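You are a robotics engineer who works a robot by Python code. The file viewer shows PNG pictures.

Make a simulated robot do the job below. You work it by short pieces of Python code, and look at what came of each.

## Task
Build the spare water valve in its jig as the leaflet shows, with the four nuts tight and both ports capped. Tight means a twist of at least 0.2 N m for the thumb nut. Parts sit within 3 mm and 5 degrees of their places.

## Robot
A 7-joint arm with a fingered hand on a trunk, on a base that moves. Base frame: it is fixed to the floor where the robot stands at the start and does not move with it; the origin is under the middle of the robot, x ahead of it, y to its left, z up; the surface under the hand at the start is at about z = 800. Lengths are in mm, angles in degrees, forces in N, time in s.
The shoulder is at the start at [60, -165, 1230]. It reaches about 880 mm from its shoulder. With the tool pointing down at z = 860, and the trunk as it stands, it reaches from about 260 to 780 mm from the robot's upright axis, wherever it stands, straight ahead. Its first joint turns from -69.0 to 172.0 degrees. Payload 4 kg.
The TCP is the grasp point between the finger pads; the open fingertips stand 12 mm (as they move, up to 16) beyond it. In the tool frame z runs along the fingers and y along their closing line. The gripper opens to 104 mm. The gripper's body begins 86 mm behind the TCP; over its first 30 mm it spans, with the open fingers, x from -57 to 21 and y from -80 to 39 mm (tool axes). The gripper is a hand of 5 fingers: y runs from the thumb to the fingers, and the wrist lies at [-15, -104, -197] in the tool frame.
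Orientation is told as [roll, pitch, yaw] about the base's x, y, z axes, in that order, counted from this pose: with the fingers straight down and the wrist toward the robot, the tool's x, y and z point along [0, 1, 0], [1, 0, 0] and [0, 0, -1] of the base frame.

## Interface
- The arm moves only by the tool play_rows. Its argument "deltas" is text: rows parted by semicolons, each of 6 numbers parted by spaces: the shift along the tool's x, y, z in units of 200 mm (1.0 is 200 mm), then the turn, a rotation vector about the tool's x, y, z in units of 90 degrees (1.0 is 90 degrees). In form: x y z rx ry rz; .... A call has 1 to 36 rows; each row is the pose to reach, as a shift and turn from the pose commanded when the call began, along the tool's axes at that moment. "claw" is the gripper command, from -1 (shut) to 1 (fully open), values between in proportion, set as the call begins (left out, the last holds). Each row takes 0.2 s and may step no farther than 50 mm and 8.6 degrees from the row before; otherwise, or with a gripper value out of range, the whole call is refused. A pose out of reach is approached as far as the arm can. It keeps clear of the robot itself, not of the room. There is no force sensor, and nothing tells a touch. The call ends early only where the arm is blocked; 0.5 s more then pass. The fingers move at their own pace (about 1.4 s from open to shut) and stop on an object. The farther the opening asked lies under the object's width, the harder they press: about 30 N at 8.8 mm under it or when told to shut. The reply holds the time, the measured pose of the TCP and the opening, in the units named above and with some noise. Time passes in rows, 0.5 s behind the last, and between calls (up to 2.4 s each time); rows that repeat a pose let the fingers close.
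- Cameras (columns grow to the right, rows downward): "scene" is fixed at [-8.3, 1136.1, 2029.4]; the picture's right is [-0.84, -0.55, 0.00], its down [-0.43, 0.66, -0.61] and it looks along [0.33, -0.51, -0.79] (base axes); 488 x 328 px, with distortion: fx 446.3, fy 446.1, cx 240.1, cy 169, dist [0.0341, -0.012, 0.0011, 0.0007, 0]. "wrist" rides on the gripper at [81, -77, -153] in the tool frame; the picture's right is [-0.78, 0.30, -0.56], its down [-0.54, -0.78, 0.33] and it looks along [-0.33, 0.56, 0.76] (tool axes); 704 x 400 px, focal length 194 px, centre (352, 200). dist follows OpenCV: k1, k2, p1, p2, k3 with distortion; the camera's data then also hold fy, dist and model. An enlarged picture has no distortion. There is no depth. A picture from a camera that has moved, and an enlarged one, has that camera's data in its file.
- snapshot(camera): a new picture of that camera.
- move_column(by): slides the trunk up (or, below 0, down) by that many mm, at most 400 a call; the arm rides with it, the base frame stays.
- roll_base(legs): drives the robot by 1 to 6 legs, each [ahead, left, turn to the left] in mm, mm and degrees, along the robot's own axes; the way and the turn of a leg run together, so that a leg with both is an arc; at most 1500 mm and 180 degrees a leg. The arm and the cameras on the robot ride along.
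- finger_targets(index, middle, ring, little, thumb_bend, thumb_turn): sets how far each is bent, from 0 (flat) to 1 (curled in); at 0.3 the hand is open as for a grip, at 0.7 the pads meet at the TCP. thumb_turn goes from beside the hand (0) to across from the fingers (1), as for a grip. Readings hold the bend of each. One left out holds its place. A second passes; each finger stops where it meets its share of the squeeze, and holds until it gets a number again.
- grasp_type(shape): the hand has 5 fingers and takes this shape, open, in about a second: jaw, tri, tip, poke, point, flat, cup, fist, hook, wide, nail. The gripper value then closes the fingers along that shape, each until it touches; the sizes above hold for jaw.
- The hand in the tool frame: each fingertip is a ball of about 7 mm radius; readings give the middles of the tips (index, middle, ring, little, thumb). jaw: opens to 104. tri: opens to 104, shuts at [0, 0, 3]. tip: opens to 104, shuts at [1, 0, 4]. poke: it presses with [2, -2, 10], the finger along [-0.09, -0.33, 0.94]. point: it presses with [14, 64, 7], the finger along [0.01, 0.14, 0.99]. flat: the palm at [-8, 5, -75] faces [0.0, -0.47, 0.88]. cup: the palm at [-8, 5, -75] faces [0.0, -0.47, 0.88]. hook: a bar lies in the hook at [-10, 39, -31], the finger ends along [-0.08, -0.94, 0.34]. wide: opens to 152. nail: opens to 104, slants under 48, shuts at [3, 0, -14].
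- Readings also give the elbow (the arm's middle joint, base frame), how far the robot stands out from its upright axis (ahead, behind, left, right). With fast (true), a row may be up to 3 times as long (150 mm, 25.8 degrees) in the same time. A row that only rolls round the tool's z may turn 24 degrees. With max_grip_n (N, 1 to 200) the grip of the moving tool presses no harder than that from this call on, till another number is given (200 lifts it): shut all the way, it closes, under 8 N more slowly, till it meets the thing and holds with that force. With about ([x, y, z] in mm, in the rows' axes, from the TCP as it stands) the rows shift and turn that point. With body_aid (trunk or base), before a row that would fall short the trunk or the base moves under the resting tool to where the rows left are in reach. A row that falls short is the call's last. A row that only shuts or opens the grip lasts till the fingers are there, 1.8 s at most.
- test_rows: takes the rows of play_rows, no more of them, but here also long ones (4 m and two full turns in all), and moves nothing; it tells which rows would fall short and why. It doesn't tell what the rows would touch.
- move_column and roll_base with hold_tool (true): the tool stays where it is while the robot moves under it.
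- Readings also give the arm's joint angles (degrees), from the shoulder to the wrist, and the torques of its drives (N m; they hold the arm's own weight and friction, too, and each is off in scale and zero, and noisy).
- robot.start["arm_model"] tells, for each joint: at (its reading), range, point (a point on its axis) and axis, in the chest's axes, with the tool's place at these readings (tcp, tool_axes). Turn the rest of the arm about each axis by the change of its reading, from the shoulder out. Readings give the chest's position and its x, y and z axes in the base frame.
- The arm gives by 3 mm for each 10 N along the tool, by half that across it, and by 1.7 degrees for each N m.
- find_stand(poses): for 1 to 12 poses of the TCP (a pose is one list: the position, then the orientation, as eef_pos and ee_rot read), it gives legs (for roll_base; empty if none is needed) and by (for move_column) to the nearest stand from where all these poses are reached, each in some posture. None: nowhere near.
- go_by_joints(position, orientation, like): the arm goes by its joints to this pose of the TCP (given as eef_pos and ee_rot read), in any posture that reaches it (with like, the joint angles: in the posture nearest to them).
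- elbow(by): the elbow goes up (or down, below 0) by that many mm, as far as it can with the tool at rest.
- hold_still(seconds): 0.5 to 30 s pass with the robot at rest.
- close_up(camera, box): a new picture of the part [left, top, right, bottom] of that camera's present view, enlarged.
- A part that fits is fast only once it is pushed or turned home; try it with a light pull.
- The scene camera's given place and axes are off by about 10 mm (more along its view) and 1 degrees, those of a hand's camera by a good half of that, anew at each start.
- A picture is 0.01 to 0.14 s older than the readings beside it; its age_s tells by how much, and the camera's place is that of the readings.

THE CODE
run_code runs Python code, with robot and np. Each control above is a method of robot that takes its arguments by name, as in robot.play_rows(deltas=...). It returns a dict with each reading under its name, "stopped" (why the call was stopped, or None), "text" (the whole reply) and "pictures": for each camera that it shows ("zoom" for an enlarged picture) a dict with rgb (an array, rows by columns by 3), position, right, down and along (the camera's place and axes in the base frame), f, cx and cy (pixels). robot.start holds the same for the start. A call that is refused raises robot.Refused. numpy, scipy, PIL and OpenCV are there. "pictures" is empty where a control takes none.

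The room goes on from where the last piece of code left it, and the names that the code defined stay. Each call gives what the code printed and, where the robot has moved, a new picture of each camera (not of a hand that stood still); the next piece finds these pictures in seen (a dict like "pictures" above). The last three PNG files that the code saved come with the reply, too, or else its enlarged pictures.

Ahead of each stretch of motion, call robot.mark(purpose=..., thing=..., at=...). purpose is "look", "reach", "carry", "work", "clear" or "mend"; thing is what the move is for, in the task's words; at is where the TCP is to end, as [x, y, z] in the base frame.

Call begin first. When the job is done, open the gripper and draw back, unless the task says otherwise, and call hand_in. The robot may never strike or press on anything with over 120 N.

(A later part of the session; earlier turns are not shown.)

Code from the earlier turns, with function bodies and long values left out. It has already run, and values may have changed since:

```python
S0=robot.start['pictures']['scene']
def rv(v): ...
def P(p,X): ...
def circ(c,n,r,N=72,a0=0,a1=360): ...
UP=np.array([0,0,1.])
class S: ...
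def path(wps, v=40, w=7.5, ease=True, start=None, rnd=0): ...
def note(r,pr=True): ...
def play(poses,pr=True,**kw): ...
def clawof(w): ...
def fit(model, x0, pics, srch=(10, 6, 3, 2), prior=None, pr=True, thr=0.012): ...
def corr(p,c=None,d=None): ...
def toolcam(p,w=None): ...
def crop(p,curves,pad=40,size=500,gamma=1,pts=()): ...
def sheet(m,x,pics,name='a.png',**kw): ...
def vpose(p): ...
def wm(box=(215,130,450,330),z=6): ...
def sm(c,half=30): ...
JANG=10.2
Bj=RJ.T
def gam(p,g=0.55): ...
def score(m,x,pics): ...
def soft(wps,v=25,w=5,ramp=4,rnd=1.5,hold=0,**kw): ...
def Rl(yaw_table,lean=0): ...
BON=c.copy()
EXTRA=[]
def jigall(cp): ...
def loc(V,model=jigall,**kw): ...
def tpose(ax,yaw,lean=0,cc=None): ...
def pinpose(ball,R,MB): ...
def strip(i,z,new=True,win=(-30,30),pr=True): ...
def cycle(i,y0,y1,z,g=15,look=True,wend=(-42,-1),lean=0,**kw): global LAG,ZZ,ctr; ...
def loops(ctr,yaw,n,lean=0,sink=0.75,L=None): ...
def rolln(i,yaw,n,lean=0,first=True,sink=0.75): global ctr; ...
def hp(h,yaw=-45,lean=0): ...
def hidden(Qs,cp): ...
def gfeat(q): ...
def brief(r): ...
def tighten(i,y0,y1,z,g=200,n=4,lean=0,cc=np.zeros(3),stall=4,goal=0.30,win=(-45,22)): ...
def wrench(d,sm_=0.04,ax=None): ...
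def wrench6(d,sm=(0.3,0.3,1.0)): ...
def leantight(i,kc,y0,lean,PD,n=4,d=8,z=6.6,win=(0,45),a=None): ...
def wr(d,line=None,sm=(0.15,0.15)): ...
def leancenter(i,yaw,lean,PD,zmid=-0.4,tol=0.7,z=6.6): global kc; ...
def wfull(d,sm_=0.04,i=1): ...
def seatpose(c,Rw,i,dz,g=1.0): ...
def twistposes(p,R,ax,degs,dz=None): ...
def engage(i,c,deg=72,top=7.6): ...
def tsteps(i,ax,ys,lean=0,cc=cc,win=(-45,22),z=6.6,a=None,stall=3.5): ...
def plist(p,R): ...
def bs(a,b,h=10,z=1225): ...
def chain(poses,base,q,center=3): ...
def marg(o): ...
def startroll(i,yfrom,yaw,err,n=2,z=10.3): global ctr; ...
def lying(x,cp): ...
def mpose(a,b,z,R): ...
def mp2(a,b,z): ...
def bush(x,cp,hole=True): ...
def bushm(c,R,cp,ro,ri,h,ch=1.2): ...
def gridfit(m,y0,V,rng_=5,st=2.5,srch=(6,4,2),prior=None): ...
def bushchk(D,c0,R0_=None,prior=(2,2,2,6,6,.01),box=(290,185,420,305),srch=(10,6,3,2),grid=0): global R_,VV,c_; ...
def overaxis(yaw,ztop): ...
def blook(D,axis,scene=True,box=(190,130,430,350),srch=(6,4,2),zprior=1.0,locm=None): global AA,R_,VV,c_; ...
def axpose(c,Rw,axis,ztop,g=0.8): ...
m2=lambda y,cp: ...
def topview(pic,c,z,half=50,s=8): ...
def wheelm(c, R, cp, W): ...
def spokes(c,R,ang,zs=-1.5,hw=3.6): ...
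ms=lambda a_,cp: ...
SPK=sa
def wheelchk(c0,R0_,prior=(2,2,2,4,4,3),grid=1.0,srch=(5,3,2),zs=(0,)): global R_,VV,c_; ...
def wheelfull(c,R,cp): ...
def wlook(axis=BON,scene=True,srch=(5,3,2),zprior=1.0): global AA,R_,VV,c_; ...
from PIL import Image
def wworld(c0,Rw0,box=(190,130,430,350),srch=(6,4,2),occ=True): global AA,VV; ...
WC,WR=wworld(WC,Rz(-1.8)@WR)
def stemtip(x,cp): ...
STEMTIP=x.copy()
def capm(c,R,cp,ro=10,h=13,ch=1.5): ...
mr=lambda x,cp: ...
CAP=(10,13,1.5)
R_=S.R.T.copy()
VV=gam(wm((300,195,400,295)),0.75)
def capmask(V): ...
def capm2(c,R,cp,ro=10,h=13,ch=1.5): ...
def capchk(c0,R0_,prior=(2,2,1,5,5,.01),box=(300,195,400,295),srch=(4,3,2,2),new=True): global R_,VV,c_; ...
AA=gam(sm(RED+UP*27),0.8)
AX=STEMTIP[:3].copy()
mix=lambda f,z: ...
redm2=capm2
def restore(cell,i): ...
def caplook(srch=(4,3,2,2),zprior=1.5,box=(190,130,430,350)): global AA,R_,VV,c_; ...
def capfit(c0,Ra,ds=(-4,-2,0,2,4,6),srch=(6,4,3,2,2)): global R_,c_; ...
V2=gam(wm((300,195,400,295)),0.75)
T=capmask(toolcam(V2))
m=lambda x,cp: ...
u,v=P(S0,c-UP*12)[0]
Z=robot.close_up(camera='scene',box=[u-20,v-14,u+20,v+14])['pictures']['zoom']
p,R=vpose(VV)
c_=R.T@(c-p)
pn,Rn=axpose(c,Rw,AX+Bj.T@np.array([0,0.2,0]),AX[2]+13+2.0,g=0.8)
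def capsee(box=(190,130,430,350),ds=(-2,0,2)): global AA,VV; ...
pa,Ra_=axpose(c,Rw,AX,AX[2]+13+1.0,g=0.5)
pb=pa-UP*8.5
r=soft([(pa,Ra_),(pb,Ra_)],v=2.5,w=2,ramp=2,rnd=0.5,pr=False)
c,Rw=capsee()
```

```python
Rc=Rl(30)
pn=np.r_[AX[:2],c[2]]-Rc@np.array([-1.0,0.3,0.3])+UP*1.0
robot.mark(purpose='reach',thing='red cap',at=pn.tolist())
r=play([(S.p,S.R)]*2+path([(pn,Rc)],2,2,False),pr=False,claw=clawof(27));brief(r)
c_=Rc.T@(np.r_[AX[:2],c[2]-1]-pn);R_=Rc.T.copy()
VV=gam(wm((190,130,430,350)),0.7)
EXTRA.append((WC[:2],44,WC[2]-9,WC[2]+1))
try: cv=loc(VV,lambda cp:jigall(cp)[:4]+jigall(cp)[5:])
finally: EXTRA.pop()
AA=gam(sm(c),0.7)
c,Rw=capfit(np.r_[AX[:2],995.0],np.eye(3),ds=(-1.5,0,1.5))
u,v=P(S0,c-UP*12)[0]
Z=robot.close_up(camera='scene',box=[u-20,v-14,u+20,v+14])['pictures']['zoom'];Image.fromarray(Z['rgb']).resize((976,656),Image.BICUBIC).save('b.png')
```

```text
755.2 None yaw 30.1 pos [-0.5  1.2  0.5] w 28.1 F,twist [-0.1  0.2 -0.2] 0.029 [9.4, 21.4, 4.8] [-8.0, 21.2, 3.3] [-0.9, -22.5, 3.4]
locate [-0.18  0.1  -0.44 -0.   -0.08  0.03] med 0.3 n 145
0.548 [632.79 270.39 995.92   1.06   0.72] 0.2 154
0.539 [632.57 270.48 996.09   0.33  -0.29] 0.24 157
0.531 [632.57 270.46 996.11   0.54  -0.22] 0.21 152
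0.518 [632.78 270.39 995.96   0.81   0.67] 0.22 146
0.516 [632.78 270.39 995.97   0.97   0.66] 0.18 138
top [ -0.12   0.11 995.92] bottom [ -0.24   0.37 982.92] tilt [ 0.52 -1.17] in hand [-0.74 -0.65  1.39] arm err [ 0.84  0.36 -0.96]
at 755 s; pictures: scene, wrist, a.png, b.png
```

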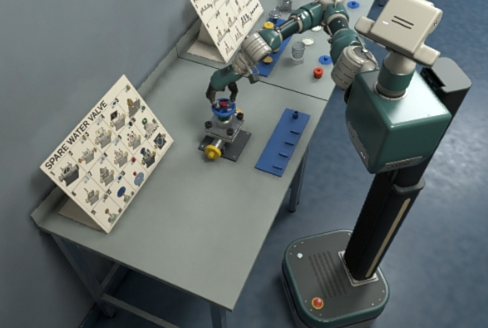

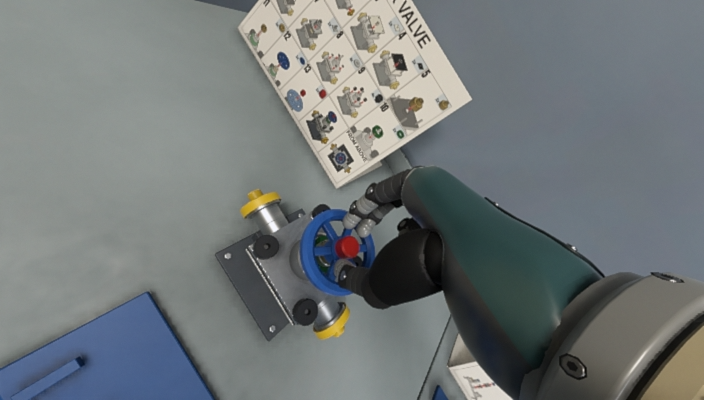

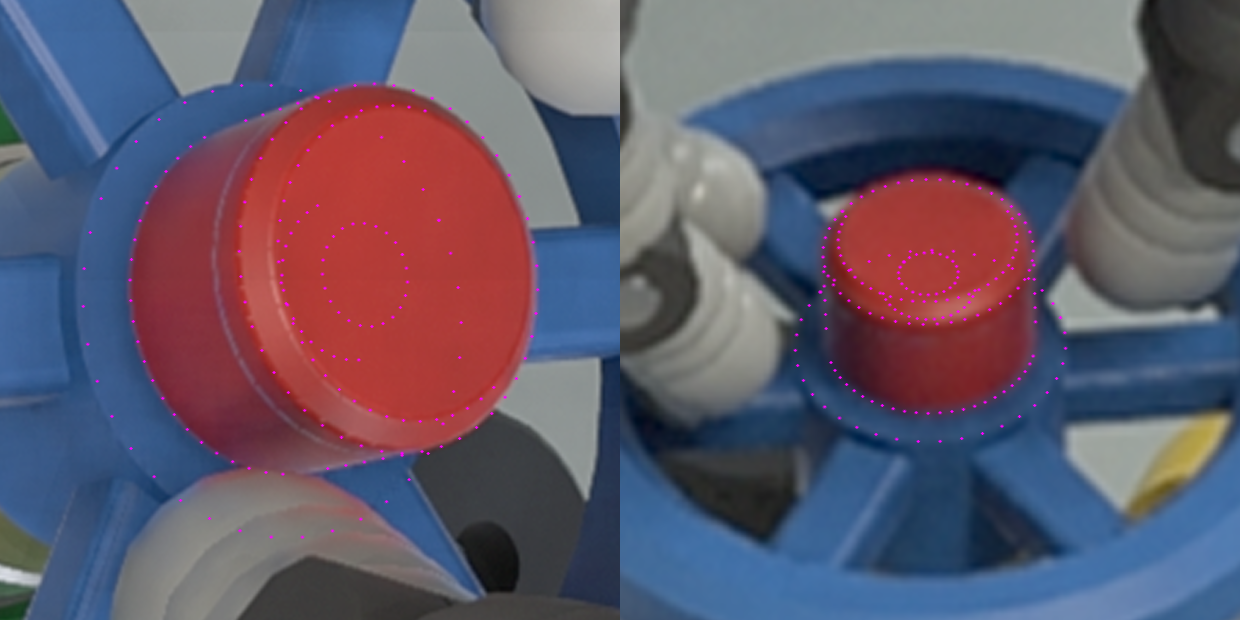

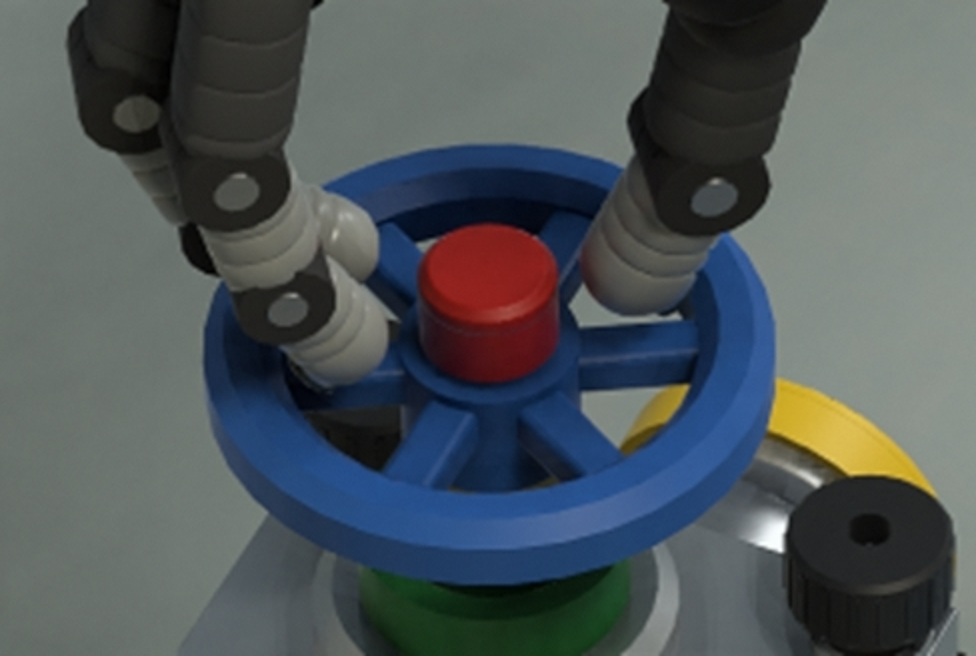

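```python
pg=S.p-UP*1.5+S.R@np.array([0,-0.5,0])
robot.mark(purpose='reach',thing='red cap',at=pg.tolist())
r=play([(pg,S.R)]*6,pr=False,claw=-1,max_grip_n=26);brief(r)
c_=np.array([-0.74,-0.15,0.0]);R_=S.R.T.copy()
c,Rw=capsee(ds=(-1.5,0,1.5))
P_cap=S.p.copy()
```

```text
756.9 None yaw 30.1 pos [-0.1  0.1 -1.7] w 11.4 F,twist [ 0.1 -0.2 -0. ] -0.028 [9.2, 9.5, 2.6] [-10.0, 13.5, 4.0] [0.8, -13.4, 2.3]
locate [ 0.4   0.56 -0.05 -0.01 -0.11  0.11] med 0.34 n 134
0.269 [633.38 270.7  996.79  -2.27  -6.85] 0.37 88
0.245 [633.19 270.8  997.    -3.81  -5.2 ] 0.32 74
0.239 [633.24 270.78 996.91  -3.39  -5.19] 0.3 76
0.236 [633.18 270.81 997.01  -3.78  -5.23] 0.28 83
0.216 [633.44 270.8  996.64  -4.98  -4.52] 0.3 78
top [  0.51   0.31 996.79] bottom [  1.92  -0.45 983.89] tilt [-6.22  3.36] in hand [-1.08  0.32 -1.68] arm err [ 0.88  0.62 -1.66]
at 757 s; pictures: scene, wrist, a.png, b.png
```

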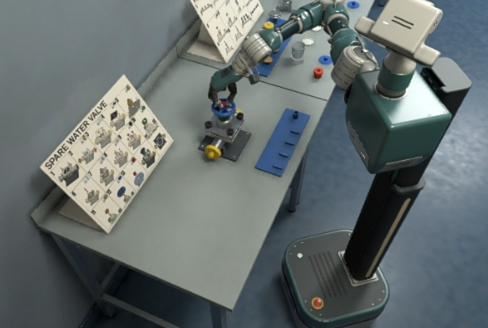

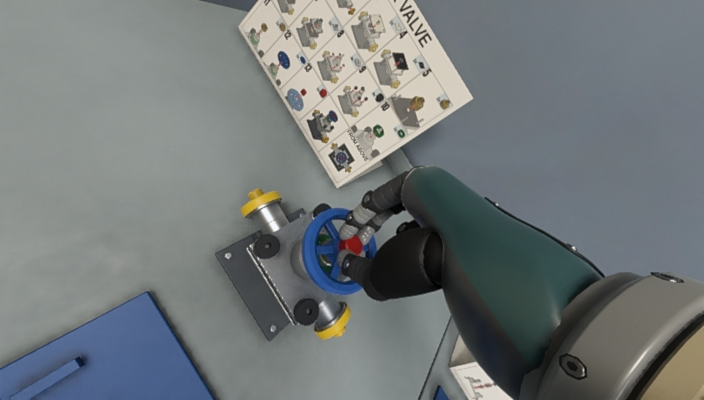

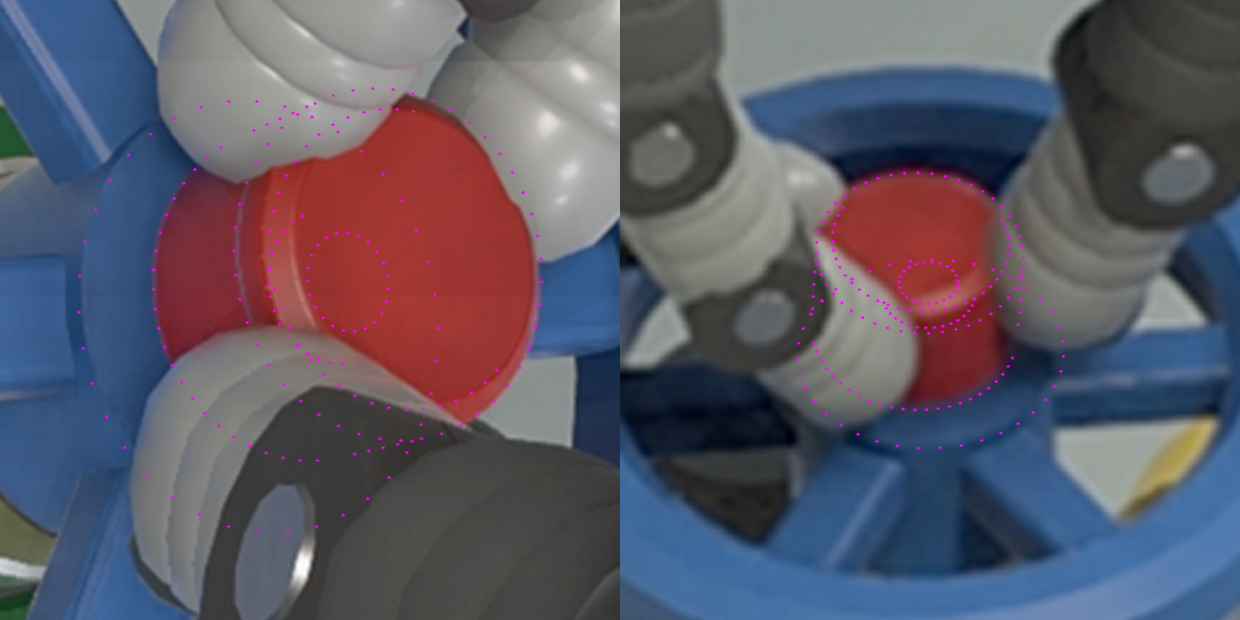

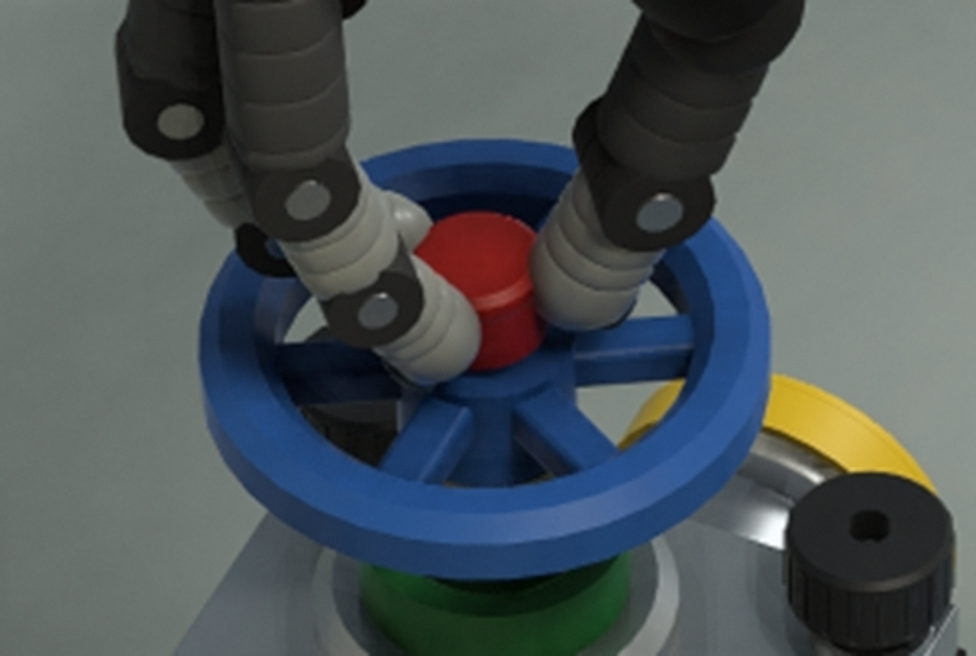

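```python
pp_=P_cap-UP*7.5-Bj.T@np.array([0.6,0.3,0])
robot.mark(purpose='work',thing='red cap',at=pp_.tolist())
r=soft([(pp_,S.R)],v=2.5,ramp=2,hold=1,pr=False);brief(r)
R_=S.R.T.copy();c_=c_+np.array([0,0,-0.5])
c,Rw=capsee(ds=(-1.5,0,1.5))
```

```text
758.8 None yaw 30.0 pos [-2.2  2.5  0.8] w 12.8 F,twist [-0.1 -1.7 -4.8] -0.004 [8.0, 6.8, 2.0] [-14.6, 11.8, 1.5] [3.2, -9.0, 1.2]
locate [ 0.44 -0.59 -0.41 -0.02 -0.06 -0.04] med 0.28 n 145
0.145 [629.67 271.03 994.97   0.14  -0.3 ] 0.39 63
0.14 [631.97 270.92 991.49  -0.12   0.35] 0.43 66
0.135 [631.91 270.97 991.68   0.7    0.85] 0.36 54
0.134 [631.65 271.18 992.39   2.58   1.29] 0.54 69
0.122 [631.84 271.25 992.18  -0.15   2.51] 0.49 58
top [ -3.08   1.29 994.97] bottom [ -2.98   1.35 981.97] tilt [-0.44 -0.26] in hand [-0.39 -0.95 -4.61] arm err [-0.64  1.95  1.1 ]
at 759 s; pictures: scene, wrist, a.png, b.png
```

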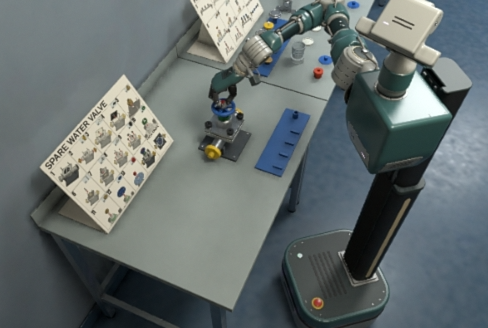

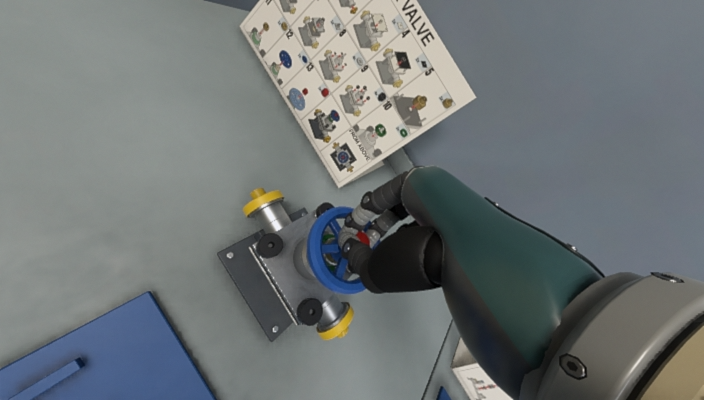

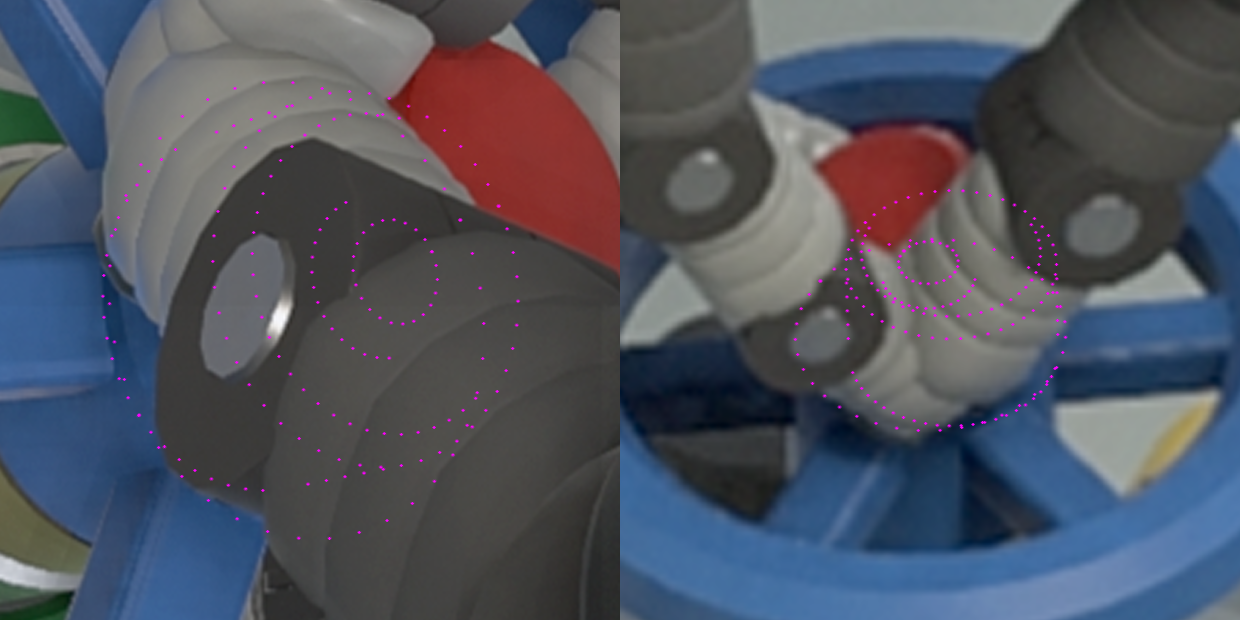

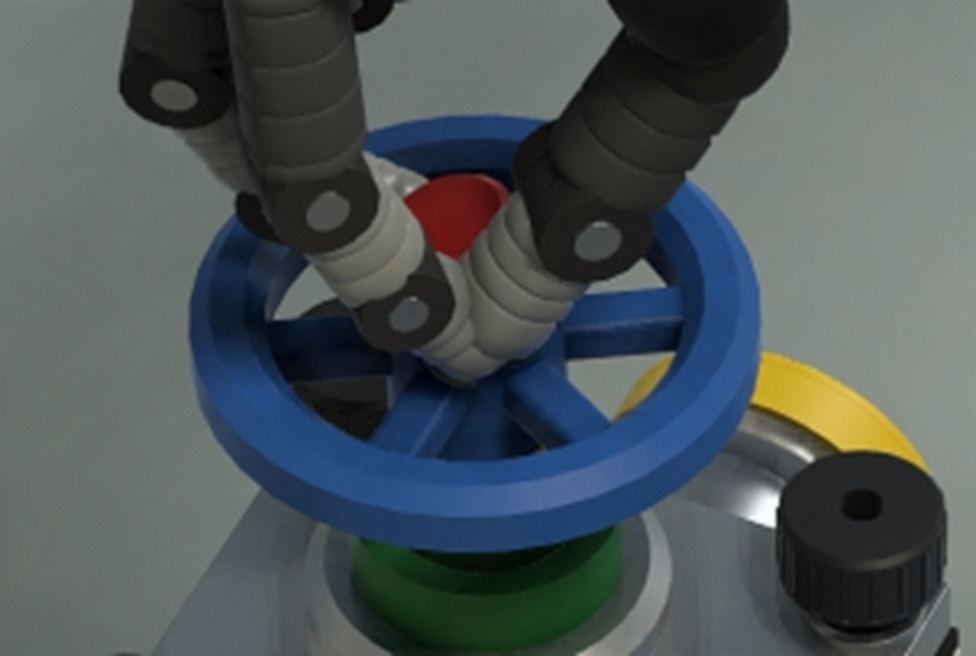

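```python
V2=gam(wm((320,200,410,290)),0.75)
T=corr(VV)
cvs=stemtip(STEMTIP,T['position'])[:2]+[circ(WC,UP,12.94,40)]+redm2(np.r_[AX[:2],996],np.eye(3),T['position'],*CAP)
Image.fromarray(crop(VV,cvs,size=760,pad=130,gamma=0.85)).save('a.png')
Ts=corr(AA)
cvs=stemtip(STEMTIP,Ts['position'])[:2]+[circ(WC,UP,12.94,40)]+redm2(np.r_[AX[:2],996],np.eye(3),Ts['position'],*CAP)
Image.fromarray(crop(AA,cvs,size=760,pad=45,gamma=0.85)).save('b.png')
Image.fromarray(V2['rgb']).resize((810,810),Image.BICUBIC).save('c.png')
print(S.r['fingertips'], S.r['text'][:900])
```

```text
[[8.0, 6.8, 2.0], [-14.6, 11.8, 1.5], [-25.2, -4.4, -65.0], [-36.8, -5.2, -70.0], [3.2, -9.0, 1.2]] time_s: 758.8
eef_pos: [628.5, 272.2, 990.1]
ee_rot: [0.0, -0.3, 40.2]
gripper_width: 12.8
shape: tri
bend: [0.71, 0.67, 1.0, 1.0, 0.65, 1.0]
fingertips: [[8.0, 6.8, 2.0], [-14.6, 11.8, 1.5], [-25.2, -4.4, -65.0], [-36.8, -5.2, -70.0], [3.2, -9.0, 1.2]]
joint angles: [107.3, 104.8, -112.7, 134.1, 57.1, -60.6, 45.3]
joint torques: [2.56, -3.76, 3.58, -0.77, -0.32, 0.09, -0.07]
elbow: [471.2, -117.1, 1196.5]
joints allow a turn about the tool's z of: [120.0, -210.0]
trunk travel left (down, up): [-722.0, 188.0]
robot x, y, heading: [99.2, 219.8, 48.3]
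stands out: [442.0, 240.0, 240.0, 572.0]
chest position: [105.1, 217.4, 1225.5]
chest axes: [[0.6653, 0.7465, -0.0003], [-0.7465, 0.6653, 0.003], [0.0024, -0.0017, 1.0]]
at 759 s; pictures: a.png, b.png, c.png
```

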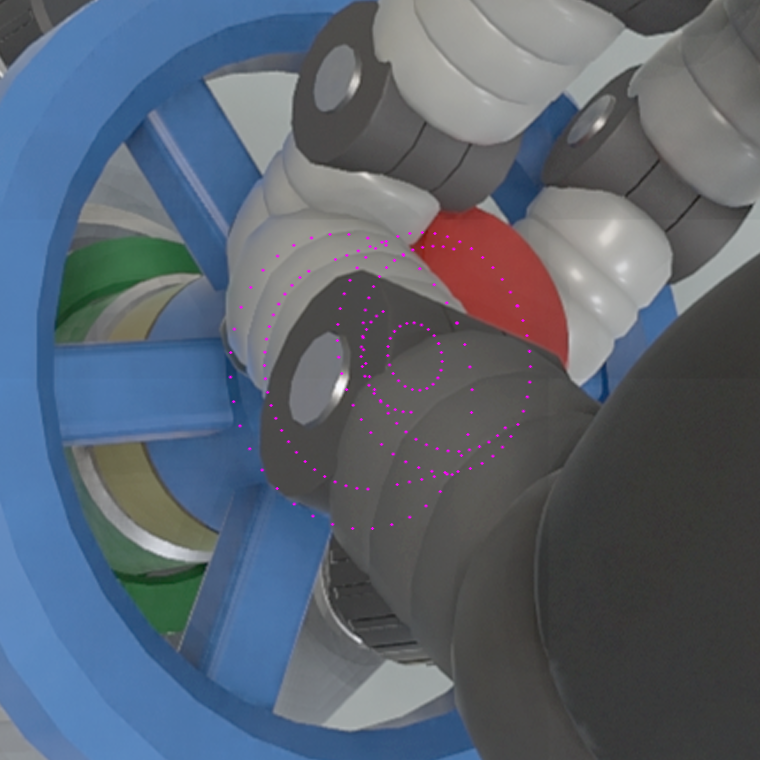

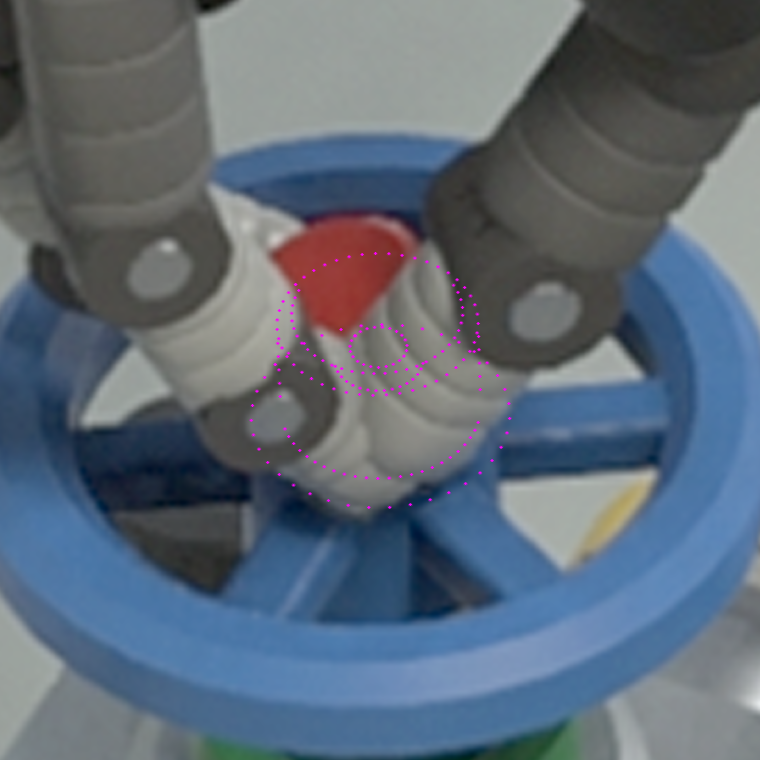

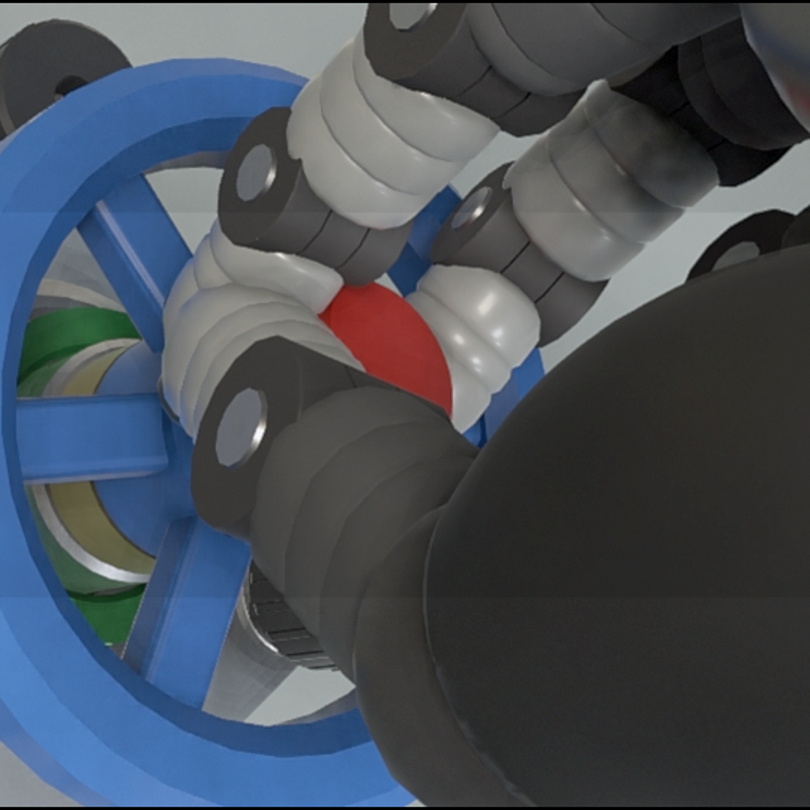

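```python
robot.mark(purpose='mend',thing='red cap',at=S.p.tolist())
r=play([(S.p+UP*0.7,S.R)]*2,pr=False,max_grip_n=8);brief(r)
r=play([(S.p,S.R)]*2,pr=False,max_grip_n=2);brief(r)
def capviews():
    global VV,AA
    VV=gam(wm((190,130,430,350)),0.7)
    EXTRA.append((WC[:2],44,WC[2]-9,WC[2]+1))
    try: cv=loc(VV,lambda cp:jigall(cp)[:4]+jigall(cp)[5:])
    finally: EXTRA.pop()
    AA=gam(sm(np.r_[AX[:2],990]),0.7)
    m=lambda x,cp:[circ(WC,UP,12.94,40)]+redm2(np.r_[AX[:2],996],np.eye(3),cp,*CAP)
    sheet(m,None,[VV,AA],'a.png',size=640,pad=60)
capviews()
```

```text
760.0 None yaw 30.1 pos [-0.1  2.   2.5] w 7.7 F,twist [-2.9 -2.7 -5.5] 0.043 [7.8, 3.9, 2.7] [-9.2, 12.4, 3.9] [8.0, -3.9, -0.1]
760.9 None yaw 30.1 pos [-0.1  2.3  2.6] w 7.7 F,twist [-4.7 -4.  -4.5] 0.055 [8.3, 6.0, 3.1] [-8.0, 12.5, 3.8] [5.9, -8.5, 1.5]
locate [ 0.49 -0.68  0.22 -0.05 -0.09  0.02] med 0.31 n 147
at 761 s; pictures: scene, wrist, a.png
```

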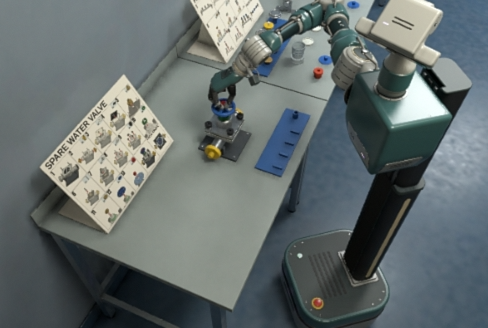

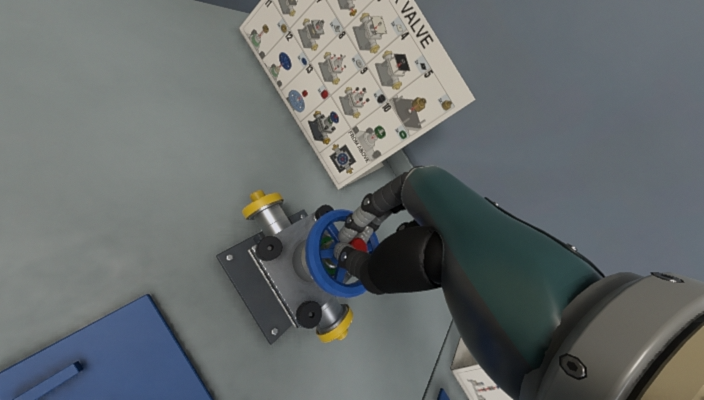

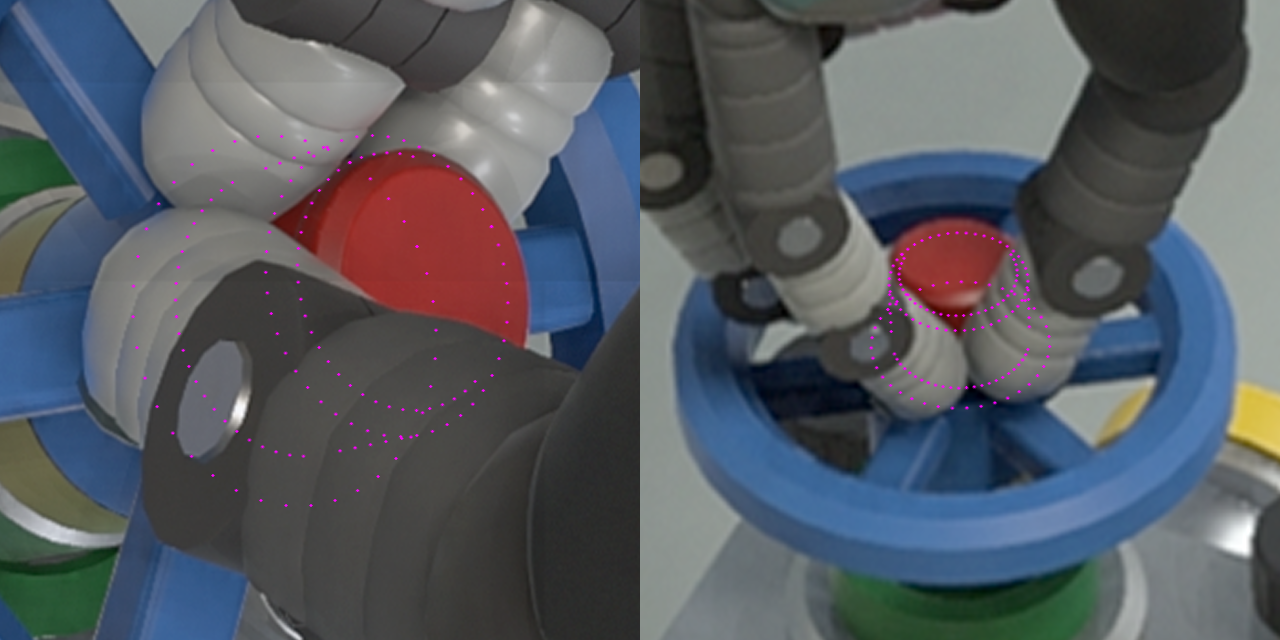

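```python
pn=S.p+UP*4+Bj.T@np.array([0.3,1.0,0])
robot.mark(purpose='mend',thing='red cap',at=pn.tolist())
r=play([(S.p+UP*1.5,S.R),(S.p+UP*2.5,S.R),(pn,S.R),(pn,S.R)],pr=False,claw=clawof(28),max_grip_n=10);brief(r)
capviews()
c,Rw=capfit(np.r_[AX[:2],996.0],np.eye(3),ds=(-1.5,0,1.5))
Image.open('a.png').save('c.png')
m=lambda x,cp:wheelfull(x[:3],rv(x[3:6])@WR,cp)
x=fit(m,np.r_[WC,0,0,0],[VV,AA],srch=(10,6,4,2),prior=(1,1,1,3,3,6));Rw2=rv(x[3:6])@WR
sheet(m,x,[VV,AA],'a.png',size=620,pad=20)
print('top',Bj@(x[:3]-np.r_[BON[:2],0]),'tilt',np.degrees(Bj@Rw2[:,2])[:2],'spokes',round(np.degrees(np.arctan2(Rw2[1,0],Rw2[0,0]))+SPK[0]-JANG,1))
```

```text
762.2 None yaw 29.9 pos [-0.5 -1.  -1.7] w 30.1 F,twist [-0.4  0.1  0.6] 0.017 [9.2, 22.3, 4.2] [-8.5, 21.7, 3.1] [0.8, -21.9, 2.3]
locate [ 0.89  0.19 -0.48 -0.02 -0.06  0.04] med 0.21 n 138
0.37 [633.42 269.81 996.74  -0.29  -4.49] 0.32 100
0.362 [633.4  269.82 996.77  -0.29  -4.48] 0.28 106
0.344 [633.1  269.86 996.54  -0.73  -5.68] 0.4 113
0.339 [633.42 269.81 996.73  -0.37  -4.37] 0.37 106
0.332 [633.23 269.92 996.47  -1.3   -6.32] 0.39 105
top [  0.4   -0.57 996.74] bottom [  1.39  -0.81 983.78] tilt [-4.36  1.08] in hand [-1.94  0.61 -4.02] arm err [ 0.39 -0.35 -1.25]
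fit [633.77 270.1  981.61  -0.24   0.15   2.62] med 0.4 n 250
top [  0.23  -0.76 981.61] tilt [0.14 0.23] spokes -27.4
at 762 s; pictures: scene, wrist, c.png, a.png
```

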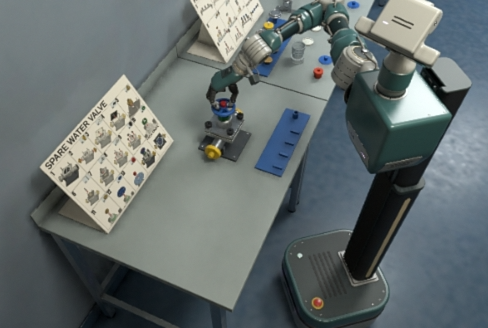

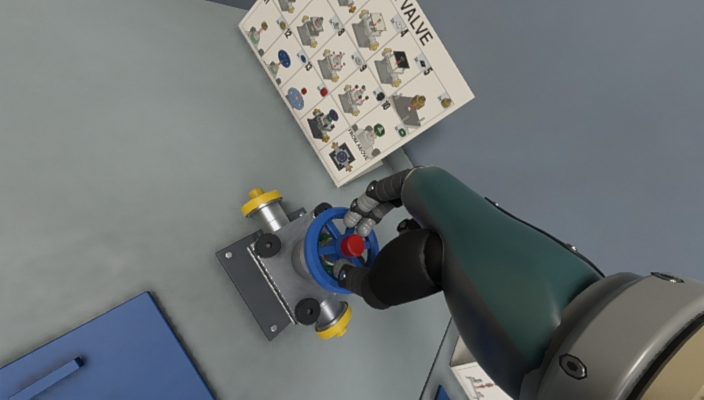

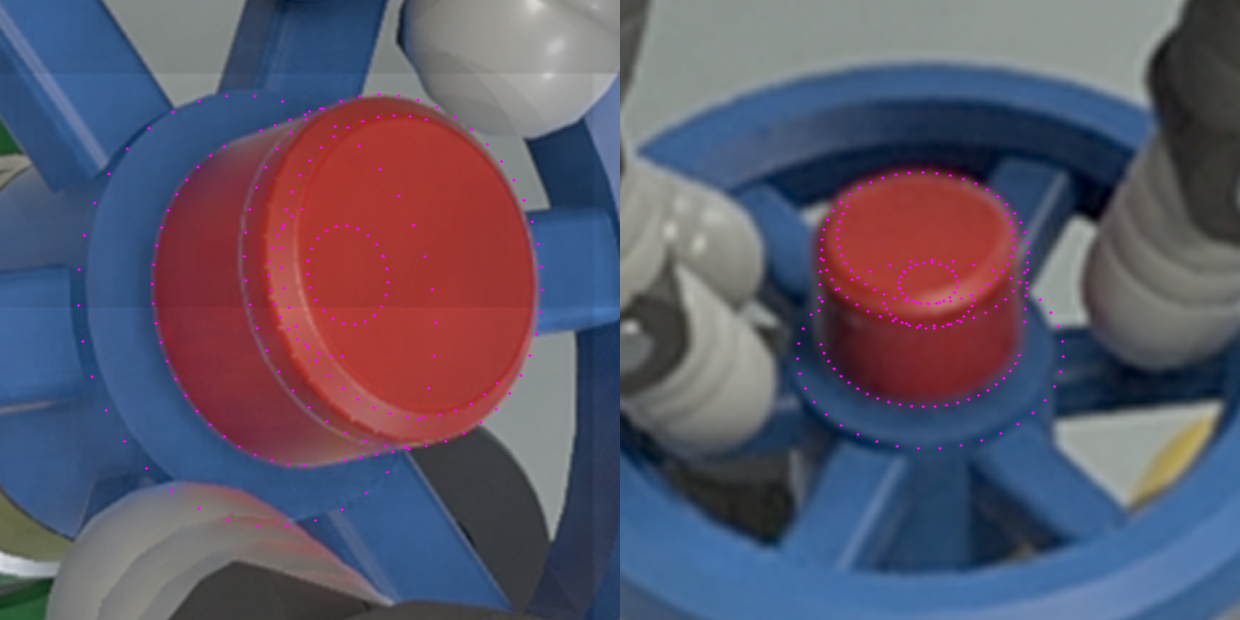

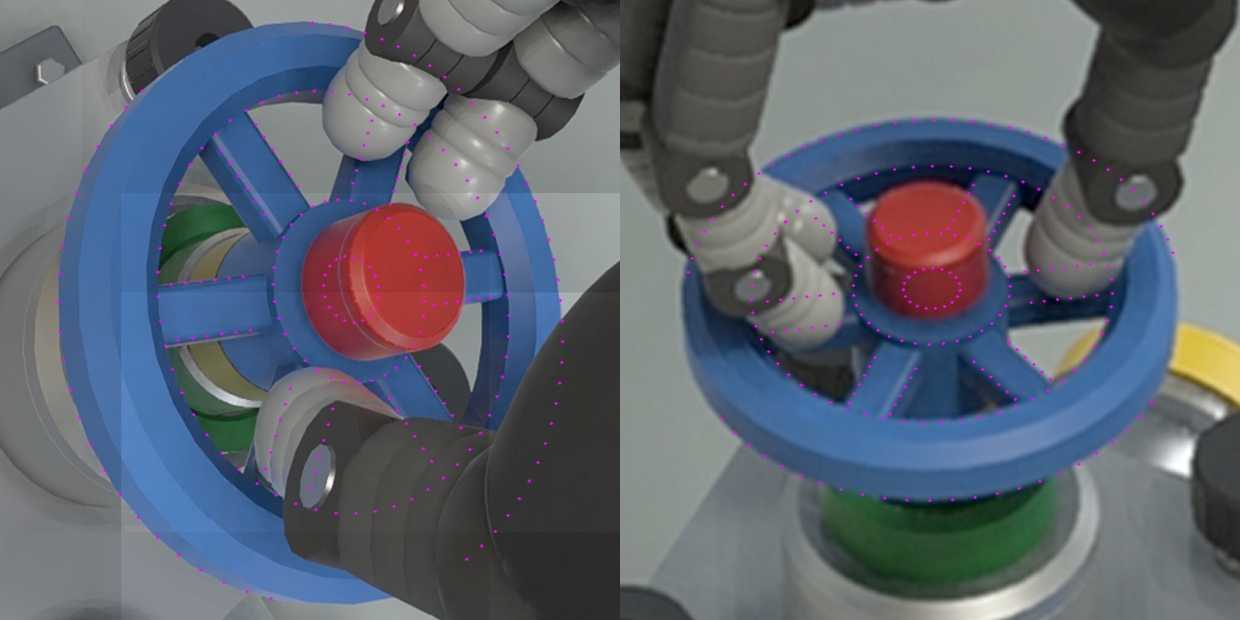

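```python
CC=c.copy();WC2=x[:3].copy();WR2=Rw2.copy()
POKE=np.array([2,-2,10.])
pn=np.r_[AX[:2]+np.array([0.2,-0.2]),996.7+12]-S.R@POKE
robot.mark(purpose='reach',thing='red cap',at=pn.tolist())
r=soft([(S.p+UP*16,S.R),(pn,S.R)],v=9,ramp=2,rnd=0.5,pr=False);brief(r)
r=robot.grasp_type(shape='poke');note(r,False);brief(r);print(r['fingertips'],r['bend'])
capviews()
u,v=P(S0,CC+UP*15)[0]
Z=robot.close_up(camera='scene',box=[u-36,v-26,u+36,v+22])['pictures']['zoom'];Image.fromarray(Z['rgb']).resize((976,656),Image.BICUBIC).save('b.png')
```

```text
763.6 None yaw 29.9 pos [ 0.6 -0.4  0.2] w 30.6 F,twist [-1.6  0.   1.7] -0.02 [9.1, 21.1, 3.8] [-8.5, 21.7, 3.1] [0.8, -21.9, 2.3]
765.2 None yaw 29.9 pos [ 0.2 -0.4  0.2] w 0.0 F,twist [-0.5 -0.2  0.5] 0.006 [1.7, 6.7, 5.5] [-8.9, -3.9, -40.9] [10.0, -0.8, -38.6]
[[1.7, 6.7, 5.5], [-8.9, -3.9, -40.9], [-24.7, -7.1, -51.2], [-39.1, -8.1, -55.3], [10.0, -0.8, -38.6]] [0.66, 0.9, 0.92, 0.92, 1.0, 0.95]
locate [ 0.42  0.48  0.29  0.01 -0.06  0.04] med 0.3 n 143
at 765 s; pictures: scene, wrist, a.png, b.png
```

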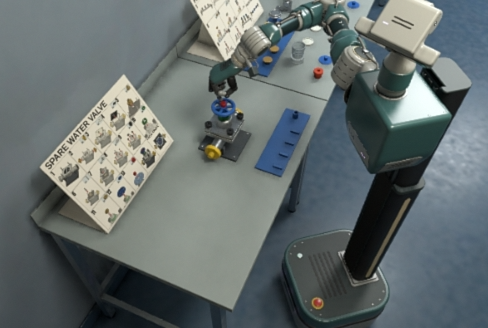

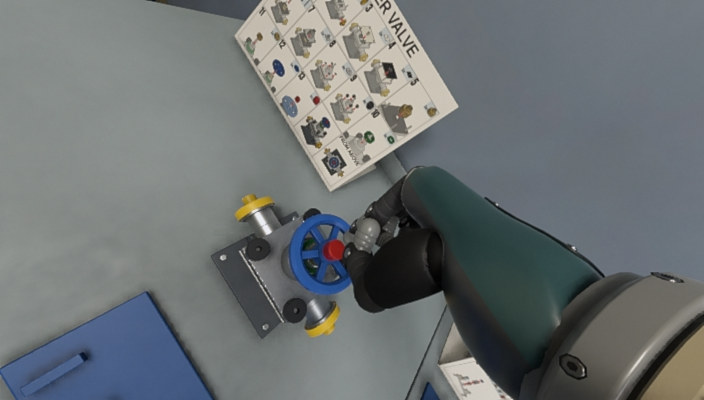

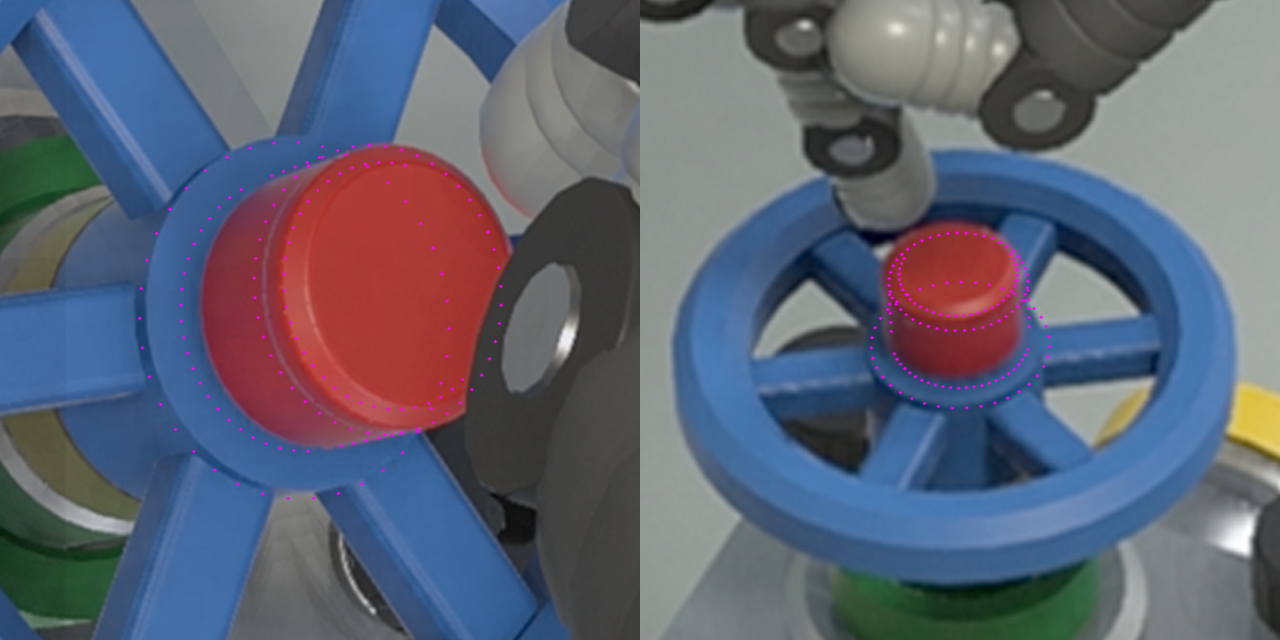

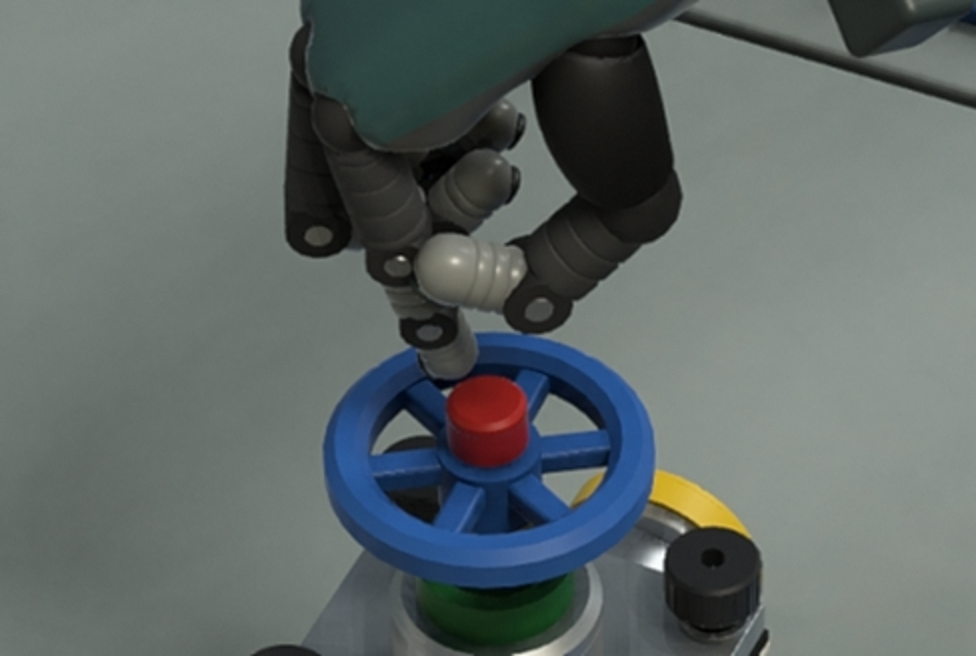

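```python
p,R=vpose(VV)
def ballm(x,cp,r=7.0):
    d=(cp-x[:3]);d/=np.linalg.norm(d);return [circ(x[:3],d,r,36)]
tb=p+R@np.array(S.r['fingertips'][0])
sheet(lambda x,cp:ballm(tb,cp)+[circ(CC,UP,8.5,30)],None,[VV,AA],'a.png',size=640,pad=50)
print(Bj@(tb-np.r_[AX[:2],0]))
```

```text
[   8.4     3.25 1012.85]
at 765 s; pictures: a.png
```

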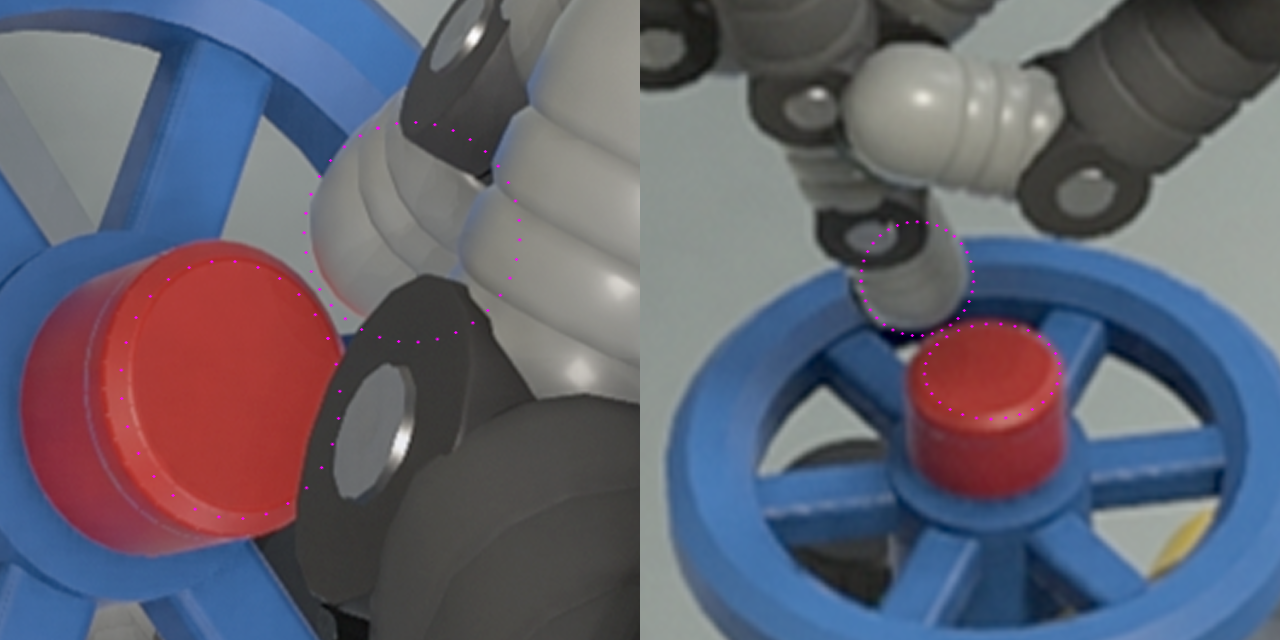

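```python
tgt=np.r_[AX[:2]+np.array([0.3,-0.2]),996.8+7+5]+S.R@np.array([0,-1.0,0])
pn=S.p+(tgt-tb)
robot.mark(purpose='reach',thing='red cap',at=pn.tolist())
r=soft([(pn,S.R)],v=4,ramp=2,pr=False,max_grip_n=200);brief(r);print(r['bend'])
capviews()
p,R=vpose(VV);tb=p+R@np.array(S.r['fingertips'][0])
sheet(lambda x,cp:ballm(tb,cp)+[circ(CC,UP,8.5,30)],None,[VV,AA],'a.png',size=640,pad=50)
print(Bj@(tb-np.r_[AX[:2],0]),R.T@(tb-CC))
```

```text
766.6 None yaw 29.9 pos [-0.6 -1.6 -2.1] w 0.0 F,twist [0.  0.  0.1] -0.0 [2.8, 0.3, 2.4] [-8.2, -4.7, -47.2] [6.2, -3.0, -41.1]
[0.71, 0.93, 0.95, 0.96, 1.0, 1.0]
locate [ 1.69 -0.51 -0.15 -0.04 -0.08 -0.01] med 0.25 n 141
[  -6.74   -2.75 1010.59] [  1.67  -7.27 -13.86]
at 767 s; pictures: scene, wrist, a.png
```

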